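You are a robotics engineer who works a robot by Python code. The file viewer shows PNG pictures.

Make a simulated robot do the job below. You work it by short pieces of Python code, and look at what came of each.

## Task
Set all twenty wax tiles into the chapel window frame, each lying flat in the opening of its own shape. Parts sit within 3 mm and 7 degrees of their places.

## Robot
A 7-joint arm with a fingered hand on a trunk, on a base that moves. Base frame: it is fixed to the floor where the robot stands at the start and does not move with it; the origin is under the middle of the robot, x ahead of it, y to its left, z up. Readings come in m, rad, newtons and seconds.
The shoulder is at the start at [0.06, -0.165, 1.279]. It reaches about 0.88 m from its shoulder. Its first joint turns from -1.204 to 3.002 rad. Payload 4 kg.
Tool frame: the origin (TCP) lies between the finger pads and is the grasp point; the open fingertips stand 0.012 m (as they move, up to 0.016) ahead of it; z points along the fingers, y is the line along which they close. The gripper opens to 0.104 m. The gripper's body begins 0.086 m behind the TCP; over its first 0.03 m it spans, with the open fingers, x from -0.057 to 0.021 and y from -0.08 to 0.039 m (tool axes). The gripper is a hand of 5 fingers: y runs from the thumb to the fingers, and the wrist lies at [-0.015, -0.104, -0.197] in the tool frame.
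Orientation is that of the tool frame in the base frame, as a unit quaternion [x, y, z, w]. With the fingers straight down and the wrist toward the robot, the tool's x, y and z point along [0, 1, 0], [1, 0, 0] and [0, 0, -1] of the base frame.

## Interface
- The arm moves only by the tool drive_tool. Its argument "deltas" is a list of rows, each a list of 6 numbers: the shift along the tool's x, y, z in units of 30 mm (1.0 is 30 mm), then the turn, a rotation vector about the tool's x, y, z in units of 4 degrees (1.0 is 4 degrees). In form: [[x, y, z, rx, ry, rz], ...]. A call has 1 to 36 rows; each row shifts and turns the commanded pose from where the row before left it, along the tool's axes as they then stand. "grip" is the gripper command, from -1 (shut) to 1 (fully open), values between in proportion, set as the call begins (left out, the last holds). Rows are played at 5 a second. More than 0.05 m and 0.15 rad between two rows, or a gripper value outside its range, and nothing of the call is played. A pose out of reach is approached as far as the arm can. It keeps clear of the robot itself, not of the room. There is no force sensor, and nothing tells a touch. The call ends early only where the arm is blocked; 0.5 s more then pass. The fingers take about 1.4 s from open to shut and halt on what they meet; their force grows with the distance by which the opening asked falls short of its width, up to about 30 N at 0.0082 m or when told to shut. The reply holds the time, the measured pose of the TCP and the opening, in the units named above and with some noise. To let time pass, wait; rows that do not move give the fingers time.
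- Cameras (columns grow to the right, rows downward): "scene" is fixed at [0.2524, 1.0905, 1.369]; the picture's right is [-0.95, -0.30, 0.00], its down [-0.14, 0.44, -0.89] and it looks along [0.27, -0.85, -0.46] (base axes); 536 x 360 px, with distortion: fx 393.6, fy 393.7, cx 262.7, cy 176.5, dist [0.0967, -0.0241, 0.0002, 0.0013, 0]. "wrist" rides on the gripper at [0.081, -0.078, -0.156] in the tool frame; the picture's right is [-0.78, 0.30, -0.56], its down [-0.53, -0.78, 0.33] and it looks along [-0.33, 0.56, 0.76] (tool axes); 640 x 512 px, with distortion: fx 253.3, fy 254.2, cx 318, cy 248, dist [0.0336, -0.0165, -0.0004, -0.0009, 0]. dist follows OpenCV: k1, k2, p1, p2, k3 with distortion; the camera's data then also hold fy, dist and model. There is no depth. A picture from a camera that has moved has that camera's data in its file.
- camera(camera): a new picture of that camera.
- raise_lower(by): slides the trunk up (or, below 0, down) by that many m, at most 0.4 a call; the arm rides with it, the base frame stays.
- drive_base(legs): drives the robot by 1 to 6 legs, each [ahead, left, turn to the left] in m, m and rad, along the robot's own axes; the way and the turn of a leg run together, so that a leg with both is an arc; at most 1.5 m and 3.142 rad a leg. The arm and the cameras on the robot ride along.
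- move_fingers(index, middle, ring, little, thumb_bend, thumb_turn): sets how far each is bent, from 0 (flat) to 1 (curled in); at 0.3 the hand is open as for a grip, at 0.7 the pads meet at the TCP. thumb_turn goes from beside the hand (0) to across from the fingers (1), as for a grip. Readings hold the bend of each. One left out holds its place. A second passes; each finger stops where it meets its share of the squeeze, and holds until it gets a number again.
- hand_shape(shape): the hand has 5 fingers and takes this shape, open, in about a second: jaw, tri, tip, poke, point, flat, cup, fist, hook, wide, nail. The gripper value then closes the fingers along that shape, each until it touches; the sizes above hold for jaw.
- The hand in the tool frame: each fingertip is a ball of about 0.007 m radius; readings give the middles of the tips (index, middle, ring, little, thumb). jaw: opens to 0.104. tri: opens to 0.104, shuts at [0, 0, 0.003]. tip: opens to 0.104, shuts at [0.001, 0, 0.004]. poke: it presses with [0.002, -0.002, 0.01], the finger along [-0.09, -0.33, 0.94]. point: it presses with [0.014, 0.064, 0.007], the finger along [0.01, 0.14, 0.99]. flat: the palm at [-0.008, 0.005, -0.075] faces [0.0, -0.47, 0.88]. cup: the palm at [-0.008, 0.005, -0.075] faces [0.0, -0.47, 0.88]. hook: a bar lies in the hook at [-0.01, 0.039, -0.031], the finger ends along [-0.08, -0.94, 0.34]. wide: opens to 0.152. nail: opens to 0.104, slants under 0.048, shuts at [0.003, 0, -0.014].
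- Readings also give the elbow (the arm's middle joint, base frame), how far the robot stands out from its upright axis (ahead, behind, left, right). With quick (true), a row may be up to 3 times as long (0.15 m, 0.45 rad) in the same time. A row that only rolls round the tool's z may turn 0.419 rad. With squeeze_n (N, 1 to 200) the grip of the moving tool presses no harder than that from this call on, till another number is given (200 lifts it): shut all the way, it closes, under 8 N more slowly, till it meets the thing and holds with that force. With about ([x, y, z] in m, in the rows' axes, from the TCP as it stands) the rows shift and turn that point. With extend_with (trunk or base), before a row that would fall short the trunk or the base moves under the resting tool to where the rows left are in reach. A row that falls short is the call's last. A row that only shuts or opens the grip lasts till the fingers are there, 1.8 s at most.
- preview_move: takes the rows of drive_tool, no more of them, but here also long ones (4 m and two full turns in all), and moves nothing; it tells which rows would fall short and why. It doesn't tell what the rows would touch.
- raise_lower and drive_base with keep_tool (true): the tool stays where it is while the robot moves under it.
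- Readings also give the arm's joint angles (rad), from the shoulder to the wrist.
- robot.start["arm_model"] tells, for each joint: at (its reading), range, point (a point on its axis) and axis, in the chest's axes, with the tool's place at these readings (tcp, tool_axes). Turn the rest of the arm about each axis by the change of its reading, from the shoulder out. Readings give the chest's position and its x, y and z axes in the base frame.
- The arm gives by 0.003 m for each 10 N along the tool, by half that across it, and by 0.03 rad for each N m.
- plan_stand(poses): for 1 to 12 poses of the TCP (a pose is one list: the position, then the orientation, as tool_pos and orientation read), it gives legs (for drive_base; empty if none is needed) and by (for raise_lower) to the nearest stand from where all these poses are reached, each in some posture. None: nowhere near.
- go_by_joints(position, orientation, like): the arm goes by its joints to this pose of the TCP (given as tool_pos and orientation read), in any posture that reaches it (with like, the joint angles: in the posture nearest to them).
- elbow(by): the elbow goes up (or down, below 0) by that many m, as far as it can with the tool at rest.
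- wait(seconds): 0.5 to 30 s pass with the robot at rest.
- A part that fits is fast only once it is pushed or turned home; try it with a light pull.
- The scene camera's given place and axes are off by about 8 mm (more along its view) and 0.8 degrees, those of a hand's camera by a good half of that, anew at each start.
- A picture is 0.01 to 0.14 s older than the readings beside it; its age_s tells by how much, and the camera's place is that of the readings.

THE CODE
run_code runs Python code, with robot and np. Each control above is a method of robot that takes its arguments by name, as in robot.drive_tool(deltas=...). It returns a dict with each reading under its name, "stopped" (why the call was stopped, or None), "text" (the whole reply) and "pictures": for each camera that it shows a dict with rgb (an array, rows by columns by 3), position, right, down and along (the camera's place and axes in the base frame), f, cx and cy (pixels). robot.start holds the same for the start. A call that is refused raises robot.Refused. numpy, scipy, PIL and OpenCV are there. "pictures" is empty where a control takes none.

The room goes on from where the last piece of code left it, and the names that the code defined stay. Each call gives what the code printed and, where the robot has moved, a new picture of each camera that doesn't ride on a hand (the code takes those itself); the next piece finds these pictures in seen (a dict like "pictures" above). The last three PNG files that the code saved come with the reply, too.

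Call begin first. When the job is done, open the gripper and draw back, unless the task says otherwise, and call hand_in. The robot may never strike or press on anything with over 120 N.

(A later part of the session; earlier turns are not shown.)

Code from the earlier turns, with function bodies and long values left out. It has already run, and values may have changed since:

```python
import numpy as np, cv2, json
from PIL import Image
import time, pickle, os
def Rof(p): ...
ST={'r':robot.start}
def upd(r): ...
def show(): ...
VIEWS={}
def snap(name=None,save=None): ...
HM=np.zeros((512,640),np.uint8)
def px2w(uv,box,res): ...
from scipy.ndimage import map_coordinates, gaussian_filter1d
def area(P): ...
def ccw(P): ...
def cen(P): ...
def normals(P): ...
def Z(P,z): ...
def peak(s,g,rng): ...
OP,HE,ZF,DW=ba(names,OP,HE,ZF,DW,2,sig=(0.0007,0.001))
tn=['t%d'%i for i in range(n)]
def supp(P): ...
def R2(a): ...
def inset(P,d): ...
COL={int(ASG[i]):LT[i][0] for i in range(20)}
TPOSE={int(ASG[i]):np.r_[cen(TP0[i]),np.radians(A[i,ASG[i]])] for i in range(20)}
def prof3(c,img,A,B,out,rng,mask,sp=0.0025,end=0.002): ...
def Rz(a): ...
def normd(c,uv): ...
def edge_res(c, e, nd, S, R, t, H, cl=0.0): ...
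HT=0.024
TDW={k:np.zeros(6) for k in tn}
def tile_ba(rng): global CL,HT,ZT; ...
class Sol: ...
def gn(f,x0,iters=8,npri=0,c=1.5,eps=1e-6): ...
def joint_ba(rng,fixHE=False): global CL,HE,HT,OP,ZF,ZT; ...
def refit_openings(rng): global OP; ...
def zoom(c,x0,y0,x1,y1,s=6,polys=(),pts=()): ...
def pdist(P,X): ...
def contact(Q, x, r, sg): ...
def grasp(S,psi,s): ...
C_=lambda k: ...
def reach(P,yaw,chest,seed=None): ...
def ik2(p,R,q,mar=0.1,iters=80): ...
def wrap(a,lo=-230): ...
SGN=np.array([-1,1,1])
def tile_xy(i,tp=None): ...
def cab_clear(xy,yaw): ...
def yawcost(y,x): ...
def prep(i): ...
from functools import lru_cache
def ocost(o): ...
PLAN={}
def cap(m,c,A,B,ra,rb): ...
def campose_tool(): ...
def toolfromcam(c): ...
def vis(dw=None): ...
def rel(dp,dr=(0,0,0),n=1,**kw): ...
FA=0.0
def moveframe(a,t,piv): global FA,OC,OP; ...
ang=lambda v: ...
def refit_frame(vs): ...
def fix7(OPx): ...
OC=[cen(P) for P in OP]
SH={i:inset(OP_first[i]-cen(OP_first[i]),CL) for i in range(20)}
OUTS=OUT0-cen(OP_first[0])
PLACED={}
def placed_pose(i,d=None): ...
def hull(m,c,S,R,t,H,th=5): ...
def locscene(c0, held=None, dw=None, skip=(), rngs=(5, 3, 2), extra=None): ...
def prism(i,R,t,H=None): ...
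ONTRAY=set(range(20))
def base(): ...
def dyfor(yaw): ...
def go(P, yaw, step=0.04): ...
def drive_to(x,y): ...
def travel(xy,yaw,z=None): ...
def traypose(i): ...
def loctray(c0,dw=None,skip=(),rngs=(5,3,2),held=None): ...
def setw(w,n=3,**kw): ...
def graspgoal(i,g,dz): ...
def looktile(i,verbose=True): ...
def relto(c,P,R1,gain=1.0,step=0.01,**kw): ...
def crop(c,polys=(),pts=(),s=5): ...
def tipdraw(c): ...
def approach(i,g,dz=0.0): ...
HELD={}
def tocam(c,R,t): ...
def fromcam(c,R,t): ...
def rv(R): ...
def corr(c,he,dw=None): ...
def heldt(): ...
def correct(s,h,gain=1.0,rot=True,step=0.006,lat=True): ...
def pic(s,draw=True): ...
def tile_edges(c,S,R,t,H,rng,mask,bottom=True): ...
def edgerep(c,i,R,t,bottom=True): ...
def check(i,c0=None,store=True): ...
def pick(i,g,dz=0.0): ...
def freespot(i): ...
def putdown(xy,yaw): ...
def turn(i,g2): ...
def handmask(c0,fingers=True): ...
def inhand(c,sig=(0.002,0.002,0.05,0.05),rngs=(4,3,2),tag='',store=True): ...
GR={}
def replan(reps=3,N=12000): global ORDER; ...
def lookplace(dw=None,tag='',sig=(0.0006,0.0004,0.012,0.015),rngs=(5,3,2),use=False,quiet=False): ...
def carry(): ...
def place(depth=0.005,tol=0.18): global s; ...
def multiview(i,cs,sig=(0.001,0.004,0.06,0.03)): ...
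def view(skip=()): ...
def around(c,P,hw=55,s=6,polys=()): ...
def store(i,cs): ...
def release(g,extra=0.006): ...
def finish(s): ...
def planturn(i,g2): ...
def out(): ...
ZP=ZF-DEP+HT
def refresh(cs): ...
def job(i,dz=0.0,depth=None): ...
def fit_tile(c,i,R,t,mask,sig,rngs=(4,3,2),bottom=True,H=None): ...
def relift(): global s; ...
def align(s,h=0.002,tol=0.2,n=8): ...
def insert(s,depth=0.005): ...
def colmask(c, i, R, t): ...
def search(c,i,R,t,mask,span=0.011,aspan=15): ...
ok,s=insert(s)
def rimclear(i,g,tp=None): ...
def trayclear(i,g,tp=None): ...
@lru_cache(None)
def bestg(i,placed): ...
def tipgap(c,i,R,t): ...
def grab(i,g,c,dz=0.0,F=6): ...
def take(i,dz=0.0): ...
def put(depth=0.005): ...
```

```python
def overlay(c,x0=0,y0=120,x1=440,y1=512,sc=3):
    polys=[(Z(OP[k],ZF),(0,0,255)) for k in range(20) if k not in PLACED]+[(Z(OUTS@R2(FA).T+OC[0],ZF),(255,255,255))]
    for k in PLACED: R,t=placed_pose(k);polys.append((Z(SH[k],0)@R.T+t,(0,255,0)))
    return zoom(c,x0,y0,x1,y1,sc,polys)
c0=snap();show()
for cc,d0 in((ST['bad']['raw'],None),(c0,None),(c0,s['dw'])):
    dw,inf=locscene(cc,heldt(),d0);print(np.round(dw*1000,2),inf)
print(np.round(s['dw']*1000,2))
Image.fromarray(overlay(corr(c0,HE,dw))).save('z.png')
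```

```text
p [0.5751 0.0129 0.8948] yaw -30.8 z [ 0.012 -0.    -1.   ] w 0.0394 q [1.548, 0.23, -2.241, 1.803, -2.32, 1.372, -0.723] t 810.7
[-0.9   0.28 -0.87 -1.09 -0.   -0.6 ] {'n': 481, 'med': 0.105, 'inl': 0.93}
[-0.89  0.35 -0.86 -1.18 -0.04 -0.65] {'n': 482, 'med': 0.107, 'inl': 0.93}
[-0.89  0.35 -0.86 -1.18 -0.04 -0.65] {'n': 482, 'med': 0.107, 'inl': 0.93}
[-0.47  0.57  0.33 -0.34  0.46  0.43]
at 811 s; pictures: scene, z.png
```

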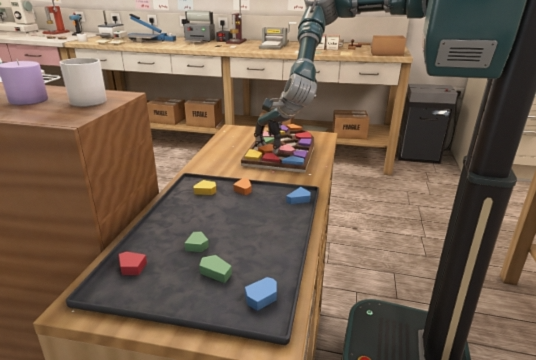

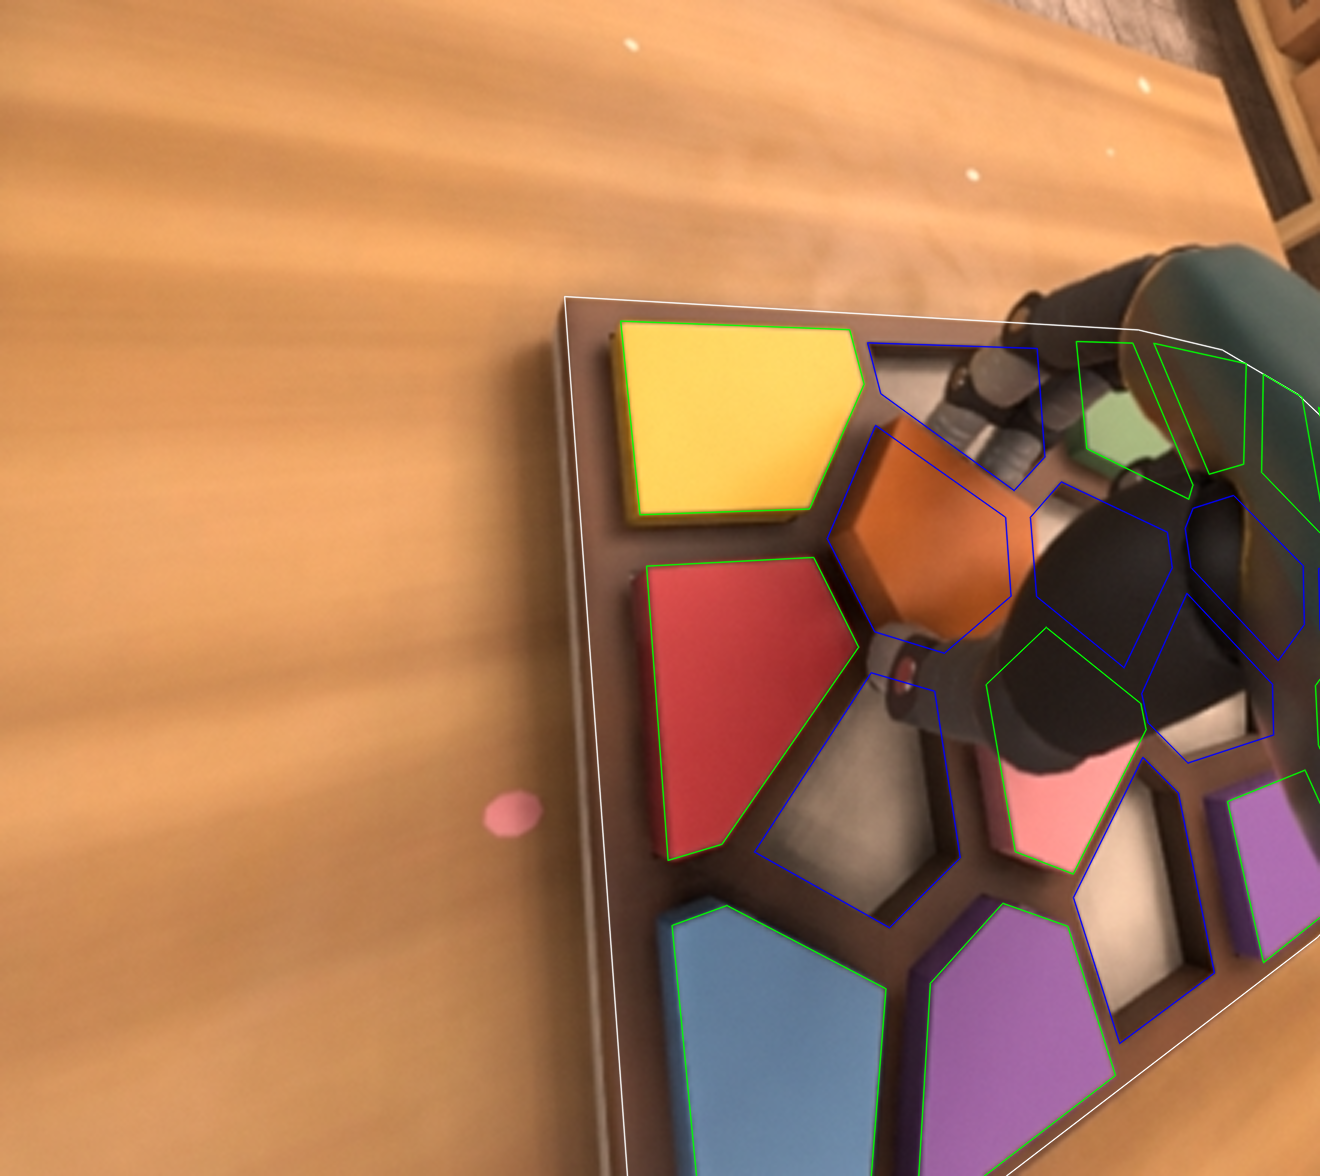

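```python
_locscene=locscene
def locscene(c0,held=None,dw=None,skip=(),rngs=(5,3,2),extra=None):
    a=_locscene(c0,held,dw,skip,(4,3,2) if len(rngs)<3 else rngs)
    if a[0] is None or a[1]['inl']<0.85:
        for d0 in(None,a[0]):
            b=_locscene(c0,held,d0,skip,(6,4,3,2))
            if b[0] is not None and (a[0] is None or b[1]['inl']*b[1]['n']>a[1]['inl']*a[1]['n']):a=b
            if a[0] is not None and a[1]['inl']>=0.85:break
    return a
s=lookplace(dw,tag='in',sig=(0.0002,0.003,0.03,0.01))
if s['err'][2]<-3.5 and s['slip'][2]<1 and np.abs(s['srot']).max()<2.6:
    if finish(s):refresh(ST['cs'])
    out();os.replace('z.png','z0.png')
if 14 in PLACED: take(19,dz=0.0018)
```

```text
in fr 480/0.93 tile 34/0.88 slip [-0.1  0.  -0.7] [-0.5 -0.4 -0.3] | err [-0.08  0.17 -4.8 ] rot [-0.  -0.  -0.2] clr 0.43
 check 14 free [-0.    0.15 -0.48] [1.1 0.6 0.4] 92 0.98 flat [-0.11  0.36] 0.42 92 0.84
tile 14 SEATED placed 13
clear on tray 25.2
 tray {'n': 201, 'med': 0.125, 'inl': 0.86} dw [ 0.8  0.6 -0.9] tile 61 0.045 1.0 moved [-0.   0.1  0.2]
 tray {'n': 204, 'med': 0.159, 'inl': 0.81} dw [-0.2  0.4 -1.1] tile 61 0.11 0.95 moved [-0.   0.1 -0.1]
 above: off [-1.  -1.3 13.7]
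 down: off [ 0.2 -0.2  0.5]
 search score 1.20 shift [0. 1.] turn 0.0
 search score 1.20 shift [0. 1.] turn 0.0
 closed [54, 54, 54] {'n': 58, 'med': 0.122, 'inl': 0.93, 'sd': 'b-0.03'} moved [-0.4  0.7 -0. ] [ 0.3 -0.2 -0.4] gap [-1.4 -2.3 -1.5]
 hand lifted 55 0.164 0.91 d [-0.53 -0.17  0.05] [ 1.17 -0.85  0.27] sd b0.04
 tilt [-0.83 -1.65] w 0.0387 of 0.0436 gap [-1.4 -2.  -1.5] depth [1.6 1.5 1.2]
at 832 s; pictures: scene, z0.png, z.png
```

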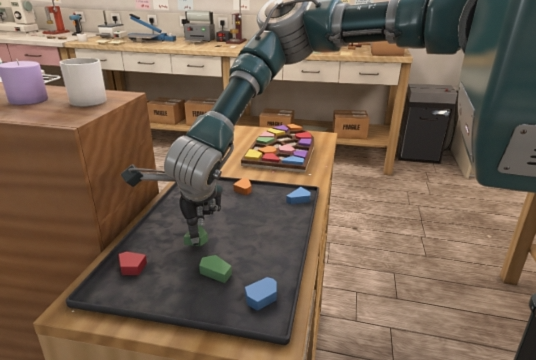

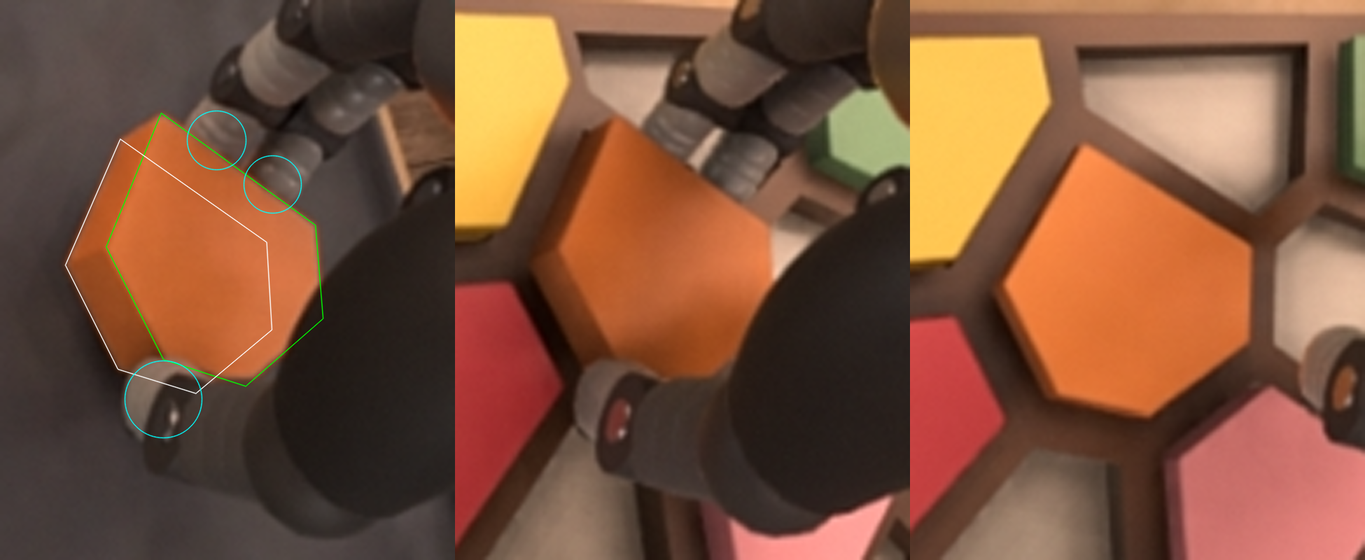

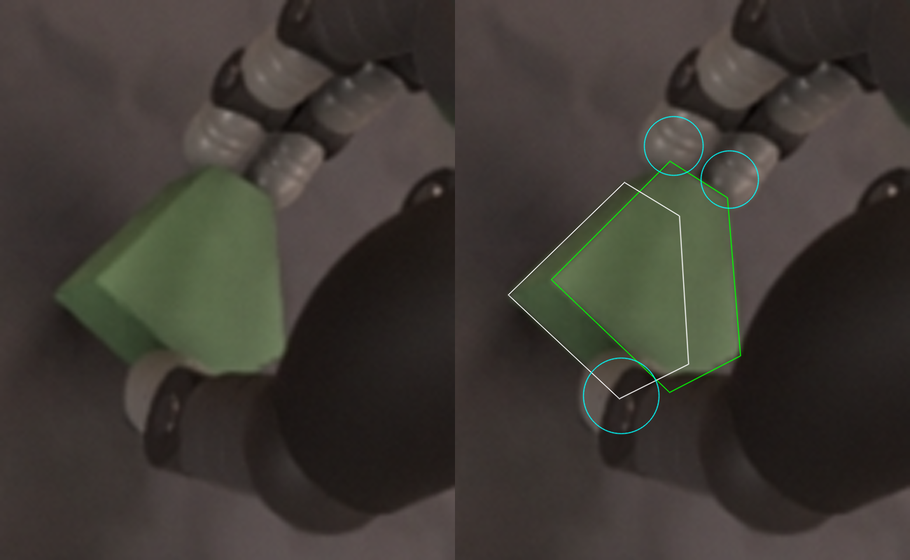

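```python
s=align(carry(),tol=0.28,n=10);ok,s=insert(s,0.0025);print(ok,ST['r']['fingertips'])
ST['pics']=[pic(s,False),pic(s)];out()
```

```text
high* fr 428/0.94 tile 55/0.95 slip [-0.4 -0.3 -0.1] [-0.  -0.7  2.1] | err [-0.83 -0.   21.71] rot [ 2.  -0.3  2.1] clr -0.72
 12mm* fr 418/0.94 tile 46/0.93 slip [ 0.2  0.5 -0.2] [-0.2 -0.  -1.4] | err [ 0.66  0.5  11.18] rot [-0.2  0.1 -1.4] clr -0.72
 al0 fr 395/0.94 tile 56/0.5 slip [-0.5  0.3  0.6] [ 1.6 -0.8 -1.5] | err [-0.66  0.07  1.75] rot [ 0.1 -0.3 -0.1] clr 0.05
 al1 fr 395/0.95 tile 55/0.64 slip [-0.5  0.4  0.5] [ 1.4 -0.1 -1.1] | err [0.1  0.1  2.31] rot [ 0.1 -0.3 -0.1] clr 0.48
 in fr 392/0.93 tile 50/0.92 slip [-0.2 -0.  -0.1] [ 0.7 -0.3  0.3] | err [0.01 1.06 0.49] rot [ 0.1 -0.1 -0.1] clr -0.12
 CAUGHT?
False [[0.0075, 0.0256, 0.0039], [-0.0088, 0.0261, 0.0044], [-0.0255, -0.0051, -0.0663], [-0.0368, -0.006, -0.0707], [-0.0016, -0.0293, 0.0024]]
at 846 s; pictures: scene, z.png
```

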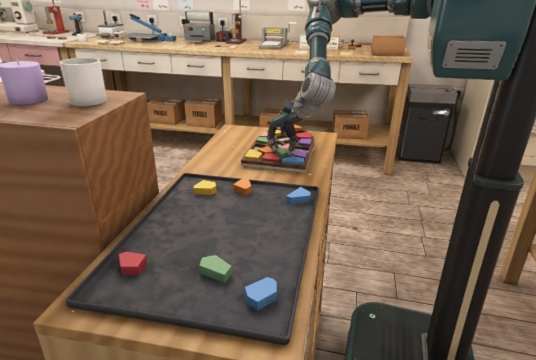

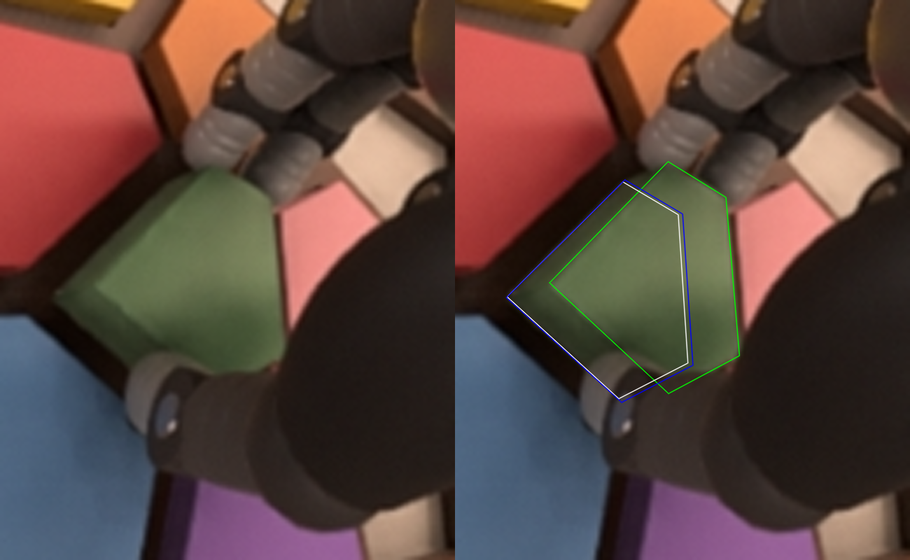

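```python
rel((0,0,0.005),n=2);s=lookplace(s['dw'],tag='up',use=True)
s=align(s,h=0.0012,tol=0.3,n=10)
correct(s,-0.001,rot=False,lat=False,step=0.001);s=lookplace(s['dw'],tag='in',sig=(0.0002,0.003,0.03,0.01));print(ST['r']['fingertips'])
ST['pics']=[pic(s,False),pic(s)];out()
```

```text
up fr 386/0.92 tile 56/0.66 slip [-0.6  0.2  0.7] [ 1.9 -0.  -0.3] | err [0.   0.35 2.27] rot [-0.2 -0.3 -0. ] clr 0.39
 al0 fr 392/0.94 tile 55/0.69 slip [-0.7  0.2  0.7] [ 2.1 -0.  -0.5] | err [-0.01  0.4   2.24] rot [-0.2 -0.2 -0. ] clr 0.36
 in fr 394/0.94 tile 55/0.58 slip [-0.6  0.2  1.3] [ 2.  -0.6 -0.6] | err [-0.13 -0.11  0.46] rot [ 0.2  0.  -0. ] clr 0.48
[[0.0075, 0.0256, 0.0039], [-0.0088, 0.0261, 0.0044], [-0.0255, -0.0051, -0.0663], [-0.0368, -0.006, -0.0707], [0.0003, -0.0289, 0.0036]]
at 850 s; pictures: scene, z.png
```

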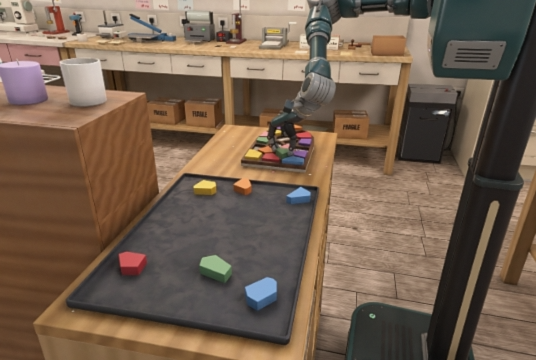

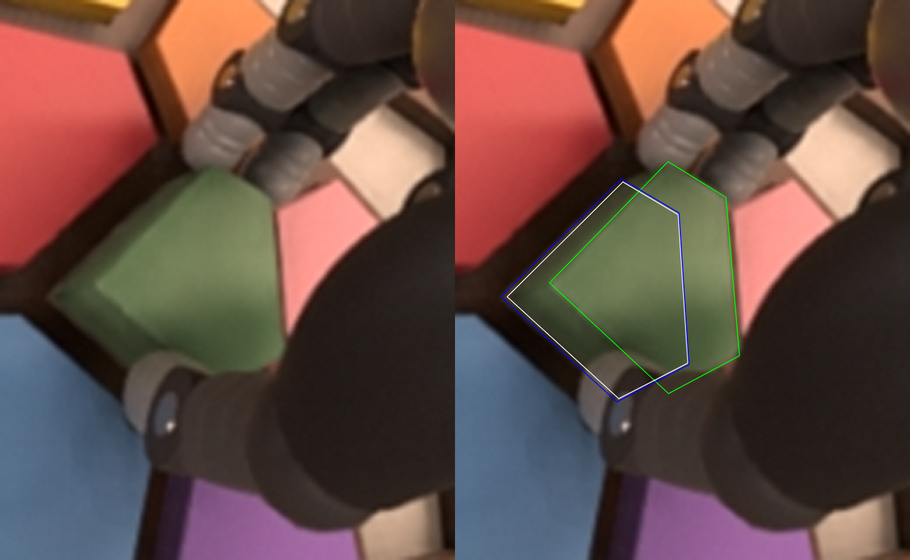

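```python
def bright(c,gam=0.55,n=1):
    d=dict(c);im=c['rgb'].astype(np.float32)
    if n>1: im=np.mean([im]+[robot.camera(camera='wrist')['pictures']['wrist']['rgb'].astype(np.float32) for k in range(n-1)],0)
    d['rgb']=(255*(im/255)**gam).astype(np.uint8);return d
c=bright(s['c'],n=4);edgerep(s['c'],19,s['R'],s['t']);print(tipgap(s['c'],19,s['R'],s['t']),np.round(s['dw']*1000,2))
Image.fromarray(np.hstack([zoom(c,260,255,350,350,10),zoom(c,260,255,350,350,10,prism(19,s['R'],s['t'])+[(Z(OP[19],ZF),(0,0,255))])])).save('z.png')
p,Rt=toolfromcam(s['c']);F=np.array(ST['r']['fingertips'])[[4,0,1]]@Rt.T+p
for f in F: print(np.round((f[2]-ZP)*1000,1),{k:round(float(pdist(SH[k]@R2(FA).T+OC[k],f[:2])[0][0]*1000),1) for k in(11,12,13,14,18)})
```

```text
edges 0/1:n6 0.21(s15) 0/2:n8 1.23(s13) 2/0:n7 1.65(s45) 4/1:n13 -0.13(s15) 4/2:n15 1.21(s14)
(array([-1.64194649, -1.68096847, -1.70148811]), array([1.3375934 , 1.54998697, 1.65230684])) [-1.95  1.1  -0.45 -0.74 -0.66 -1.3 ]
9.6 {11: 17.1, 12: 4.0, 13: 36.4, 14: 60.0, 18: 40.4}
9.3 {11: 57.7, 12: 55.4, 13: 10.8, 14: 5.3, 18: 25.4}
9.1 {11: 48.5, 12: 59.7, 13: 27.1, 14: 5.4, 18: 9.2}
at 850 s; pictures: z.png
```

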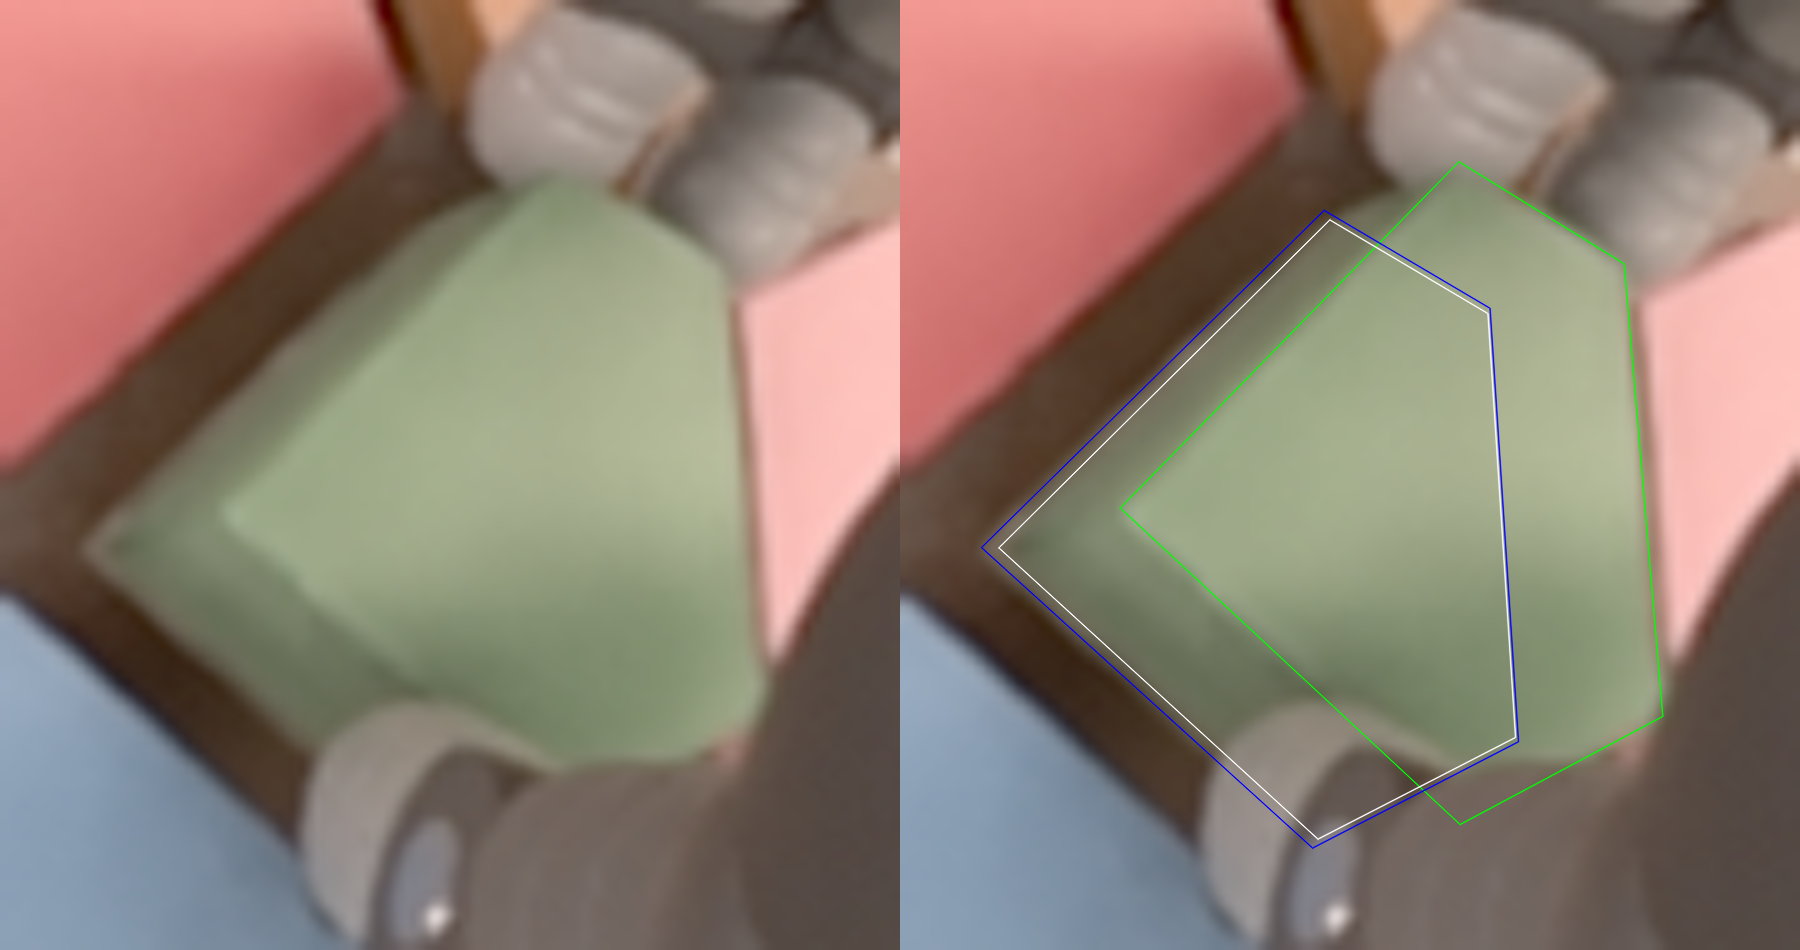

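```python
c=s['c'];R,t=s['R'],s['t'];v=OP[19][0]-OC[19];v/=np.linalg.norm(v);ray=(t-c['position']);ray/=-ray[2];print(v,ray)
t2=t+ray*0.0005-np.r_[v,0]*0.0003;HELD['R'],HELD['t']=tocam(c,R,t2)
def align(s,h=0.002,tol=0.2,n=8,use=True):
    for k in range(n):
        correct(s,h,gain=1.0 if k==0 else 0.7,rot=(k==0 or abs(s['er'][2])>0.3 or np.abs(s['er'][:2]).max()>1.0))
        s=lookplace(s['dw'],tag='al%d'%k,rngs=(3,2),use=use)
        if s['clr']>tol:break
    return s
rel((0,0,0.004),n=2);s=lookplace(s['dw'],tag='up')
s=align(s,h=0.0012,tol=0.3,n=10,use=False)
correct(s,-0.0015,rot=False,lat=False,step=0.001);s=lookplace(s['dw'],tag='in',sig=(0.0002,0.003,0.03,0.01))
def big(s):
    c=bright(s['c'],n=3);i=HELD['i'];Image.fromarray(np.hstack([zoom(c,258,250,358,350,7),zoom(c,258,250,358,350,7,prism(i,s['R'],s['t'])+[(Z(OP[i],ZF),(0,0,255))])])).save('z.png')
big(s)
```

```text
[-0.10595375  0.99437106] [ 0.19289391 -0.68434141 -1.        ]
 up fr 393/0.93 tile 41/0.93 slip [-0.   0.2 -0. ] [-0.2  0.2  0.5] | err [ 0.03 -1.43  1.63] rot [ 0.1 -0.  -0. ] clr -0.79
 al0 fr 401/0.92 tile 51/0.78 slip [-0.2  0.6  0.1] [ 0.6  0.1 -0.8] | err [0.68 0.08 1.03] rot [ 0.1 -0.  -0. ] clr 0.05
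 al1 fr 400/0.93 tile 53/0.66 slip [-0.3  0.6  0.2] [ 0.6  0.3 -0.9] | err [0.7  0.04 1.05] rot [ 0.1 -0.  -0. ] clr 0.02
 al2 fr 395/0.94 tile 56/0.66 slip [-0.5 -0.   0.8] [ 1.1 -0.4 -0.1] | err [-0.11  0.41  1.03] rot [ 0.1 -0.  -0. ] clr 0.31
 in fr 398/0.94 tile 31/0.84 slip [-0.2  0.   1.8] [-4.6  0.8  0.7] | err [-0.68  1.09 -0.14] rot [ 0.1  0.  -0. ] clr -0.55
at 855 s; pictures: scene, z.png
```

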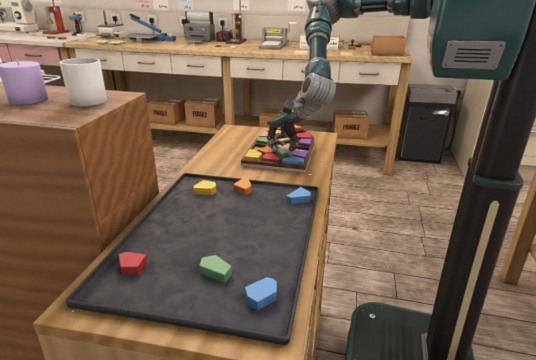

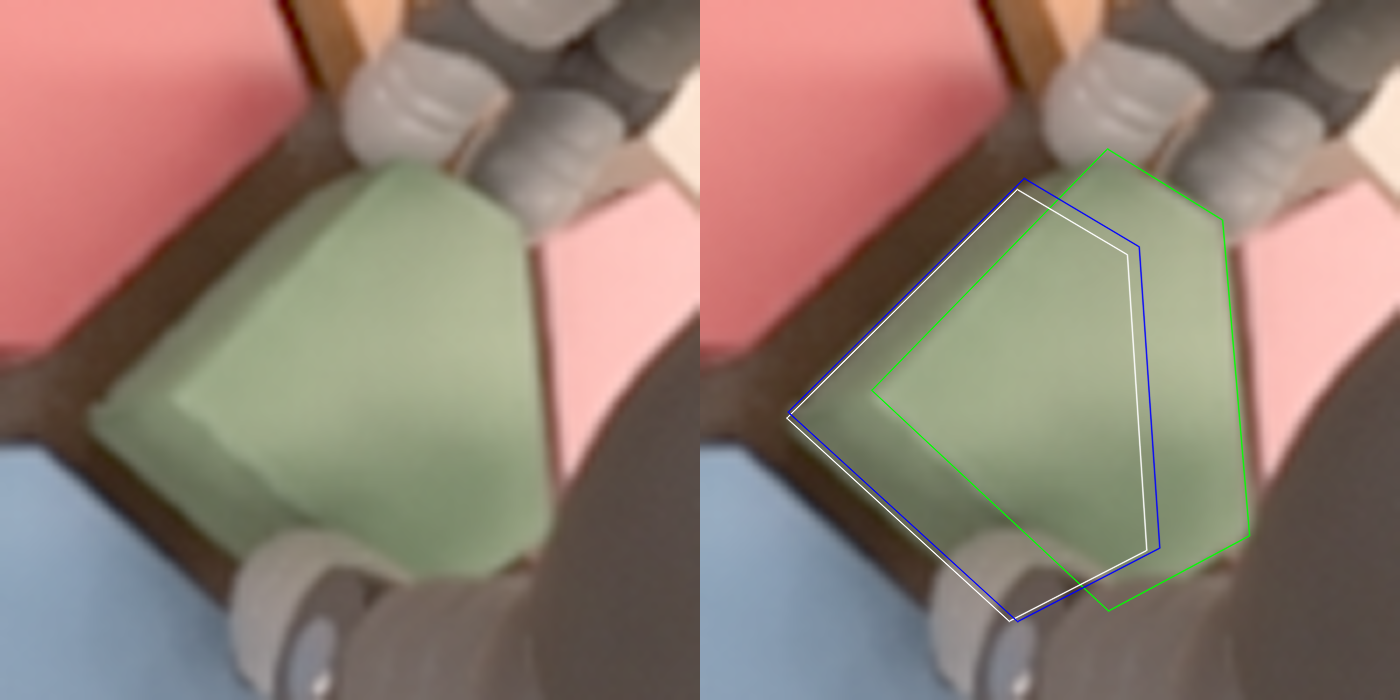

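```python
c=s['c'];HELD['R'],HELD['t']=tocam(c,s['R'],s['t']-ray*0.0005+np.r_[v,0]*0.0003)
rel((0,0,0.012),n=4);s=lookplace(s['dw'],tag='up')
R,t,inf=inhand(s['c'],(0.0007,0.0002,0.02,0.03),(3,2),tag='6N');print(ST['r']['grip_width'])
upd(robot.drive_tool(deltas=[[0]*6]*6,grip=-1,squeeze_n=2.5))
s=lookplace(s['dw'],tag='soft');R,t,inf=inhand(s['c'],(0.0007,0.0003,0.02,0.03),(3,2),tag='2.5N');print(ST['r']['grip_width'],tipgap(s['c'],19,R,t))
s=lookplace(s['dw'],tag='soft');big(s)
```

```text
up fr 407/0.93 tile 42/0.93 slip [ 0.   0.1 -0.1] [-0.  -0.1 -0.1] | err [ 0.    1.16 11.36] rot [ 0.1 -0.  -0. ] clr -0.17
 hand 6N 42 0.126 0.9 d [ 0.02  0.15 -0.03] [-0.04 -0.16 -0.17] sd b-0.07
0.0385
 soft fr 408/0.93 tile 46/0.91 slip [-0.3 -0.1 -0.1] [ 0.7 -0.4  1. ] | err [ 0.07  1.3  11.24] rot [ 0.1 -0.2 -0.2] clr -0.37
 hand 2.5N 46 0.104 0.91 d [-0.3  -0.06 -0.06] [ 0.85 -0.51  1.04] sd b-0.09
0.0389 (array([-1.79933705, -1.74349135, -1.22490972]), array([1.70840785, 0.6848361 , 0.64625932]))
 soft fr 404/0.93 tile 48/0.9 slip [ 0.  -0.  -0.1] [-0.  -0.1 -0. ] | err [-0.09  1.53 11.18] rot [ 0.9 -0.7  0.8] clr -0.64
at 860 s; pictures: scene, z.png
```

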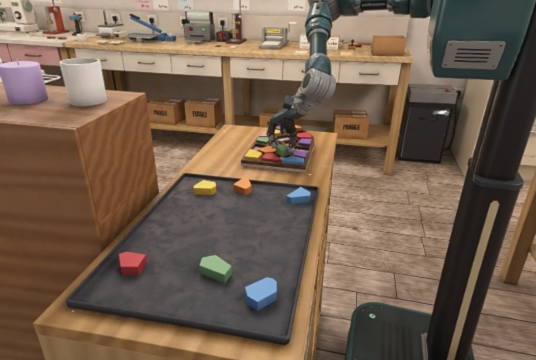

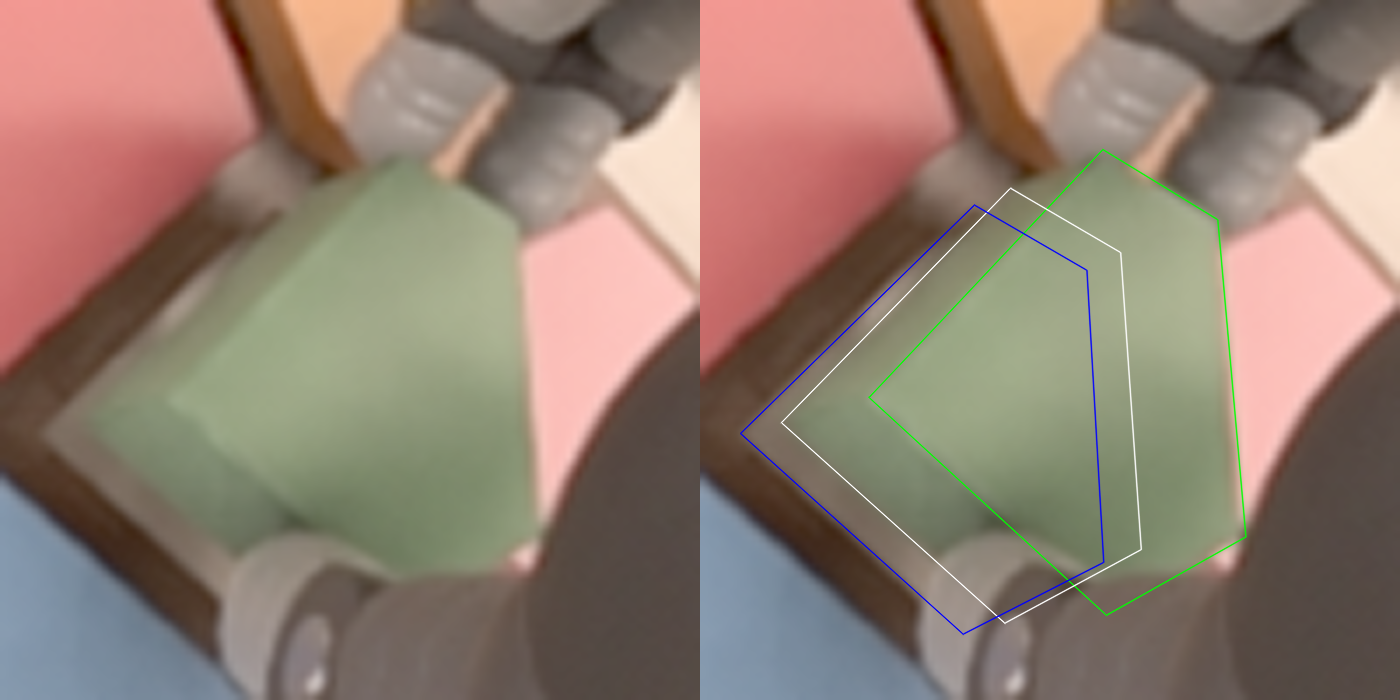

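```python
def fine(s,h=0.0009,tol=0.38,n=14,hmax=1.5):
    for k in range(n):
        correct(s,h,gain=1.0 if k==0 else 0.7,rot=(k==0 or abs(s['er'][2])>0.3 or np.abs(s['er'][:2]).max()>0.8))
        s=lookplace(s['dw'],tag='f%d'%k,rngs=(3,2))
        if s['clr']>tol and s['err'][2]<hmax:return True,s
    return False,s
correct(s,0.004);s=lookplace(s['dw'],tag='4mm')
ok,s=fine(s)
if ok:
    ST['pics']=[]
    if finish(s):refresh(ST['cs'])
    out()
```

```text
4mm fr 417/0.94 tile 43/0.88 slip [-0.1  0.  -0.1] [ 0.1 -0.4 -0. ] | err [-0.33  0.18  4.67] rot [ 0.  -0.1  0.3] clr 0.16
 f0 fr 428/0.93 tile 52/0.75 slip [-0.1  0.1  0.1] [ 0.6 -0.8 -0.6] | err [ 0.64 -0.69  1.18] rot [ 0.1 -0.  -0.2] clr -0.23
 f1 fr 414/0.92 tile 56/0.7 slip [-0.1 -0.   0.7] [ 0.6  0.3 -1.4] | err [-0.19  0.32  0.61] rot [ 0.1 -0.  -0.2] clr 0.27
 f2 fr 413/0.92 tile 55/0.65 slip [-0.1  0.3  0.5] [ 0.5  0.4 -2.5] | err [-0.42  0.02  1.11] rot [ 0.1 -0.  -0.2] clr 0.24
 f3 fr 415/0.92 tile 51/0.75 slip [-0.2 -0.2  0.5] [-0.2  1.6 -0.9] | err [-0.65 -0.28  0.63] rot [ 0.1 -0.  -0.2] clr -0.09
 f4 fr 431/0.93 tile 55/0.58 slip [-0.5  0.2  0.7] [ 1.6  0.3 -1.8] | err [ 0.13 -0.26  1.15] rot [ 0.1  0.  -0.2] clr 0.33
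 f5 fr 412/0.92 tile 57/0.58 slip [-0.2 -0.2  0.8] [ 0.9  0.  -1.2] | err [-0.45  0.5   0.69] rot [ 0.1 -0.  -0.2] clr -0.05
 f6 fr 417/0.93 tile 57/0.75 slip [-0.5  0.   0.8] [ 1.3  1.4 -1.2] | err [0.3  0.51 1.24] rot [ 0.1 -0.  -0.2] clr 0.02
 f7 fr 417/0.93 tile 57/0.58 slip [-0.3 -0.1  0.8] [ 1.4  0.5 -1.2] | err [0.02 0.2  0.75] rot [ 0.1  0.  -0.1] clr 0.44
 check 19 free [-0.48  0.19  0.15] [-0.   1.1 -0.4] 56 1.0 flat [-0.52  0.09] -0.16 56 1.0
tile 19 SEATED placed 14
at 874 s; pictures: scene, z.png
```

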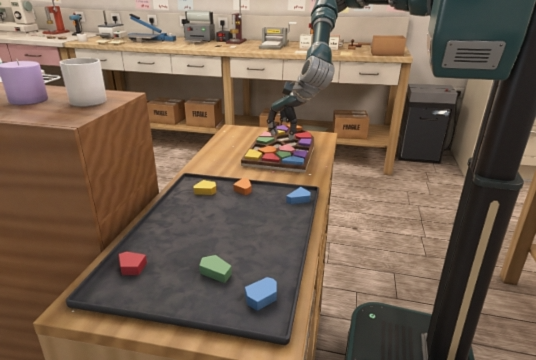

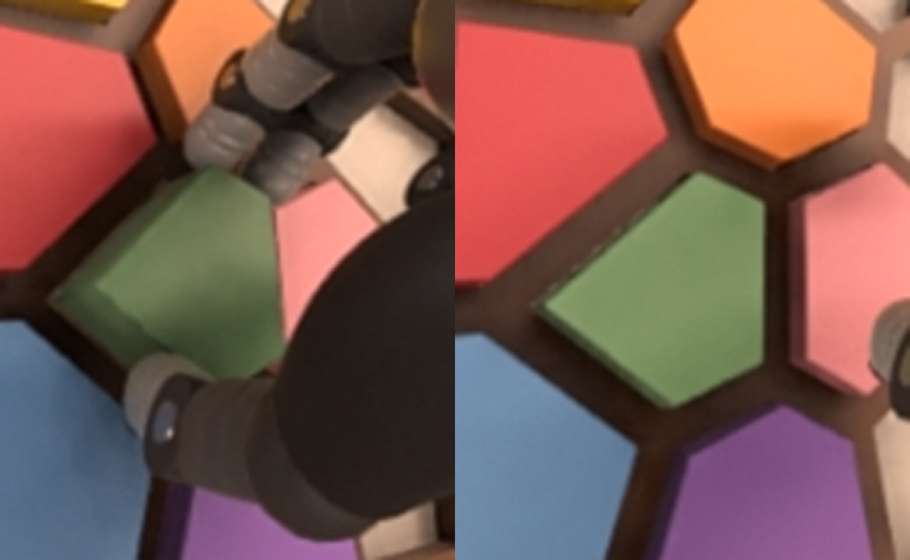

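```python
REM=[i for i in range(20) if i not in PLACED];DI={}
RB=np.array([0.0103,0.0075,0.0075])
for i in REM:
    G=GR[i];n_=len(G);tips=np.array([g['tips'] for g in G]);psi=np.radians([g['psi'] for g in G]);u=np.c_[np.cos(psi),np.sin(psi)]
    D=np.full((n_,20),10.)
    for k in range(20):
        if k==i or np.linalg.norm(OC[k]-OC[i])>0.1:continue
        X=(tips-0.0008*SGN[None,:,None]*u[:,None,:])@R2(FA).T+OC[i]
        d=np.maximum(pdist(SH[k]@R2(FA).T+OC[k],X.reshape(-1,2))[0].reshape(n_,3)-0.0004,0)
        h=np.where(d<RB,np.sqrt(np.maximum(RB**2-d**2,0)),-(d-RB)*3)
        D[:,k]=np.minimum(10,(10.4-np.array([1.4,1.7,1.7])-h*1000).min(1))
    DI[i]=(np.array([g['q']/4+max(0,g['q0']-16)/2+yawcost(wrap(g['psi']),OC[i][0]) for g in G]),D)
@lru_cache(None)
def bg(i,pl):
    b,D=DI[i];d=D[:,list(pl)].min(1);tot=b+np.maximum(0,4-d)*1.6;j=int(tot.argmin());return float(tot[j]),j,float(d[j])
import itertools
res_=[]
for o in itertools.permutations(REM):
    s_=set(PLACED);t=0
    for i in o:t+=bg(i,frozenset(s_))[0];s_.add(i)
    res_.append((t,o))
res_.sort();seen_=set()
for t,o in res_:
    if round(t,2) in seen_:continue
    seen_.add(round(t,2));print(round(t,1),o);s_=set(PLACED)
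    for i in o:
        c_,j,d=bg(i,frozenset(s_));s_.add(i);g=GR[i][j]
        if len(seen_)==1:PLAN[i]=dict(g,dins=d)
        print('  ',i,COL[i],'q0 %.0f %s s %.0f du %.1f w %.0f place %d pick %d dins %.1f clr %.1f'%(g['q0'],g['ang'],g['s']*1000,g['du']*1000,g['w']*1000,wrap(g['psi']),wrap(g['psi']+np.degrees(TPOSE[i][2])),d,trayclear(i,g)))
    if len(seen_)==3:break
```

```text
39.0 (7, 15, 1, 16, 17, 10)
   7 green q0 13 [-13, 0, -7] s -5 du 2.0 w 58 place -128 pick -179 dins 10.0 clr 34.9
   15 yellow q0 4 [4, 2, 2] s 0 du 0.5 w 48 place -140 pick -15 dins 10.0 clr 37.0
   1 blue q0 11 [-11, -6, -6] s 0 du 1.8 w 57 place -92 pick -119 dins -0.9 clr -5.5
   16 blue q0 3 [3, 1, 1] s 0 du 0.3 w 40 place -42 pick -217 dins 2.3 clr 7.8
   17 orange q0 1 [1, -1, -1] s 2 du 0.2 w 43 place -44 pick -15 dins 2.3 clr 12.0
   10 red q0 17 [2, 2, 2] s -2 du 0.5 w 47 place 36 pick 38 dins 2.3 clr 12.5
41.3 (1, 7, 15, 16, 17, 10)
   1 blue q0 15 [-1, -5, -5] s -4 du 1.6 w 44 place 10 pick -17 dins 1.1 clr -18.1
   7 green q0 13 [-13, 0, -7] s -5 du 2.0 w 58 place -128 pick -179 dins 10.0 clr 34.9
   15 yellow q0 13 [-6, 0, -5] s 2 du 0.1 w 48 place 36 pick -199 dins 2.4 clr 31.3
   16 blue q0 3 [3, 1, 1] s 0 du 0.3 w 40 place -42 pick -217 dins 2.3 clr 7.8
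   17 orange q0 1 [1, -1, -1] s 2 du 0.2 w 43 place -44 pick -15 dins 2.3 clr 12.0
   10 red q0 17 [2, 2, 2] s -2 du 0.5 w 47 place 36 pick 38 dins 2.3 clr 12.5
41.4 (7, 15, 1, 17, 10, 16)
   7 green q0 13 [-13, 0, -7] s -5 du 2.0 w 58 place -128 pick -179 dins 10.0 clr 34.9
   15 yellow q0 4 [4, 2, 2] s 0 du 0.5 w 48 place -140 pick -15 dins 10.0 clr 37.0
   1 blue q0 11 [-11, -6, -6] s 0 du 1.8 w 57 place -92 pick -119 dins -0.9 clr -5.5
   17 orange q0 1 [1, -1, -1] s 2 du 0.2 w 43 place -44 pick -15 dins 10.0 clr 12.0
   10 red q0 17 [2, 2, 2] s -2 du 0.5 w 47 place 36 pick 38 dins 2.3 clr 12.5
   16 blue q0 3 [3, 1, 1] s 0 du 0.3 w 40 place -42 pick -217 dins -0.9 clr 7.8
at 874 s; pictures: none, as the robot has not moved
```

```python
TR=ccw(px2w([(62,148),(1050,60),(1113,802),(122,897)],(0.33,0.79,0.15,0.74),0.0005));TRZ=0.874;TRr=0.0
def rim_pts(c,rng,mask):
    img=c['rgb'].astype(np.float32).mean(2);out=[];N,L=normals(TR)
    for j in range(4):
        A,B=TR[j],TR[(j+1)%4]
        if (c['position'][:2]-A)@N[j]>-0.005: continue
        d=(B-A)/L[j];tc=(c['position'][:2]-A)@d;t0,t1=max(0.012,tc-0.2),min(L[j]-0.012,tc+0.2)
        for ta in np.arange(t0,t1-0.02,0.02):
            a=np.r_[A+d*ta,TRZ];b=np.r_[A+d*(ta+0.02),TRZ];v=(a+b)/2-c['position']
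            if np.linalg.norm(v[:2])>0.3:continue
            m=np.cross(np.r_[d,0],v);m/=np.linalg.norm(m);m*=np.sign(m[:2]@N[j])
            r=prof3(c,c['rgb'].astype(np.float32),a+m*TRr,b+m*TRr,m,rng,mask,sp=0.005,end=0.0025)
            if r is None:continue
            u,nn,s_,pr,P=r;g=gaussian_filter1d(pr[...,0],2,axis=1,order=1)*4
            dd,st,ok=peak(s_,g,rng)
            for k in np.where(ok&(st>15))[0]:out.append((j,*(u[k]+dd[k]*nn[k])))
    return np.array(out).reshape(-1,3)
def rim_res(c,e,nd,TR,z,r):
    j=e[:,0].astype(int);N,L=normals(TR);D=np.c_[-N[j,1],N[j,0],0*j];d=nd@Rof(c).T
    m=np.cross(D,d);m/=np.linalg.norm(m,axis=1,keepdims=True);m*=np.sign((m[:,:2]*N[j]).sum(1))[:,None]
    return (((c['position']-Z(TR[j],z))*m).sum(1)-r)*1000
for rng in(5,3,2):
    E=[(c,e,normd(c,e[:,1:])) for k in tn for c in[corr(VIEWS[k],HE,TDW[k])] for e in[rim_pts(c,rng,HM)] if len(e)]
    s_=gn(lambda x:np.concatenate([rim_res(c,e,nd,x[:8].reshape(4,2),x[8],x[9])/0.3 for c,e,nd in E]),np.r_[TR.ravel(),TRZ,TRr])
    TR=s_.x[:8].reshape(4,2);TRZ,TRr=s_.x[8:];print(len(s_.fun),np.median(np.abs(s_.fun))*0.3,np.round(TR,4).tolist(),TRZ,TRr)
def loctray(c0,dw=None,skip=(),rngs=(5,3,2),held=None):
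    dw=np.zeros(6) if dw is None else dw.copy();m=handmask(c0)
    if held:
        c=corr(c0,HE);hull(m,c,SH[held[0]],Rof(c)@held[1],Rof(c)@held[2]+c['position'],HT,7)
    for rng in rngs:
        c=corr(c0,HE,dw);E=[];m2=m.copy()
        for i in ONTRAY:
            hull(m2,c,SH[i],*traypose(i),HT,7)
            if i in skip or np.linalg.norm(TPOSE[i][:2]-c['position'][:2])>0.24:continue
            e=tile_edges(c,SH[i],*traypose(i),HT,rng,m)
            if len(e)>5:E.append((i,e,normd(c,e[:,2:4]),traypose(i)))
        er=rim_pts(c,rng,m2);ndr=normd(c,er[:,1:]) if len(er) else None
        if not E and not len(er):return dw,dict(n=0,med=9,inl=0)
        def f(x):
            cc=corr(c0,HE,x);return np.concatenate([edge_res(cc,e,nd,SH[i],*tp,HT)/0.4 for i,e,nd,tp in E]+([rim_res(cc,er,ndr,TR,TRZ,TRr)/0.3] if len(er) else [])+[x/np.repeat([0.001,0.0015],3)])
        s=gn(f,dw,iters=3,npri=6);dw=s.x
    r=np.abs(s.fun[:-6]*0.35)
    return dw,dict(n=len(r),rim=len(er),med=round(float(np.median(r)),3),inl=round(float((r<0.4).mean()),2),sz=round(float(np.sqrt(s.cov[2,2])*1000),2))
sv=ONTRAY;ONTRAY=set()
for k in tn[2:11]: dw,inf=loctray(VIEWS[k]);print(k,inf,np.round((dw-TDW[k])*1000,2))
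ONTRAY=sv
```

```text
756 0.08186262033901999 [[0.3405, 0.678], [0.3839, 0.1807], [0.7622, 0.2137], [0.7189, 0.7107]] 0.8725961614007591 0.0006480841800673573
796 0.07938383576417102 [[0.3406, 0.6779], [0.3841, 0.1809], [0.762, 0.2138], [0.7188, 0.7105]] 0.8725059242001506 0.0008362217493749605
777 0.08007411753513623 [[0.3405, 0.6779], [0.384, 0.1808], [0.7621, 0.2138], [0.7188, 0.7106]] 0.8725313401604053 0.0007730267384545274
t2 {'n': 30, 'rim': 30, 'med': 0.05, 'inl': 1.0, 'sz': 0.74} [-0.21 -0.09  0.18 -1.15 -0.27  1.03]
t3 {'n': 60, 'rim': 60, 'med': 0.045, 'inl': 1.0, 'sz': 0.29} [-0.19 -0.03  0.09 -0.1   0.09  0.27]
t4 {'n': 53, 'rim': 53, 'med': 0.05, 'inl': 1.0, 'sz': 0.83} [-0.35  0.05  0.01 -0.38 -0.76  0.61]
t5 {'n': 56, 'rim': 56, 'med': 0.048, 'inl': 0.98, 'sz': 0.18} [-0.29  0.08 -0.05 -0.25 -1.09 -0.28]
t6 {'n': 29, 'rim': 29, 'med': 0.046, 'inl': 1.0, 'sz': 0.19} [-0.01 -0.5  -0.02  0.44 -0.12  0.94]
t7 {'n': 53, 'rim': 53, 'med': 0.067, 'inl': 1.0, 'sz': 0.3} [-0.16  0.05 -0.43 -1.08 -0.58 -0.32]
t8 {'n': 38, 'rim': 38, 'med': 0.089, 'inl': 0.95, 'sz': 0.67} [0.53 0.58 0.63 0.27 2.76 0.03]
t9 {'n': 85, 'rim': 85, 'med': 0.068, 'inl': 1.0, 'sz': 0.17} [ 0.27 -0.04 -0.04 -0.53  0.34 -0.47]
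t10 {'n': 74, 'rim': 74, 'med': 0.075, 'inl': 1.0, 'sz': 0.28} [ 0.18  0.62  0.11 -1.26  0.82  0.5 ]
at 874 s; pictures: none, as the robot has not moved
```

```python
take(7)
```

```text
turn 7 q0 11 pick -112 put -17 then -85 spot [0.52 0.56] 0.07
 tray {'n': 147, 'rim': 13, 'med': 0.178, 'inl': 0.99, 'sz': 0.14} dw [ 0.   0.4 -0.8] tile 63 0.087 0.97 moved [-0.1  0.2  0.1]
 tray {'n': 140, 'rim': 15, 'med': 0.14, 'inl': 0.94, 'sz': 0.13} dw [1.1 0.4 0. ] tile 61 0.122 0.97 moved [ 0.1 -0.   0.3]
 above: off [-0.1  0.2 15.1]
 down: off [-0.  -0.4 -0.2]
 search score 1.33 shift [1. 1.] turn -2.5
 search score 1.33 shift [1. 1.] turn -2.5
 closed [37, 38, 38] {'n': 39, 'med': 0.12, 'inl': 0.97, 'sd': 'b-0.16'} moved [ 0.6  0.7 -0. ] [ 0.2  0.3 -0.4] gap [-1.7 -2.6 -1.1]
 hand lifted 47 0.078 1.0 d [ 0.01  0.   -0.09] [ 0.94  0.14 -0.74] sd b-0.12
 tilt [ 0.41 -1.29] w 0.0306 of 0.0353 gap [-1.7 -2.7 -1. ] depth [3.4 3.2 3.7]
 put at h -0.1
 tray {'n': 229, 'rim': 32, 'med': 0.143, 'inl': 0.97, 'sz': 0.14} dw [ 1.7  0.4 -0.1] tile 67 0.096 0.99 moved [-0.2  0.1  0.1]
clear on tray 50.0
 tray {'n': 242, 'rim': 20, 'med': 0.172, 'inl': 0.95, 'sz': 0.09} dw [0.3 0.2 0.4] tile 57 0.071 1.0 moved [-0.1 -0.   0.3]
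 tray {'n': 239, 'rim': 13, 'med': 0.155, 'inl': 0.92, 'sz': 0.1} dw [ 1.4 -0.2 -0.2] tile 65 0.089 0.94 moved [-0.1  0.   0.1]
 above: off [-0.8 -0.6 13.9]
 down: off [-0.1 -0.3 -0. ]
 search score 1.39 shift [ 0. -1.] turn 0.0
 search score 1.39 shift [ 0. -1.] turn 0.0
 closed [50, 50, 50] {'n': 53, 'med': 0.082, 'inl': 0.94, 'sd': 'b-0.13'} moved [ 0.5 -0.7 -0. ] [ 0.2  0.2 -0.2] gap [-1.1 -1.2 -1.3]
 hand lifted 50 0.112 0.94 d [ 0.02 -0.09  0.  ] [0.26 0.71 0.08] sd b-0.09
 tilt [ 1.01 -0.65] w 0.0541 of 0.0582 gap [-1.  -1.3 -1.4] depth [3.7 3.4 3.6]
at 920 s; pictures: scene, z.png
```

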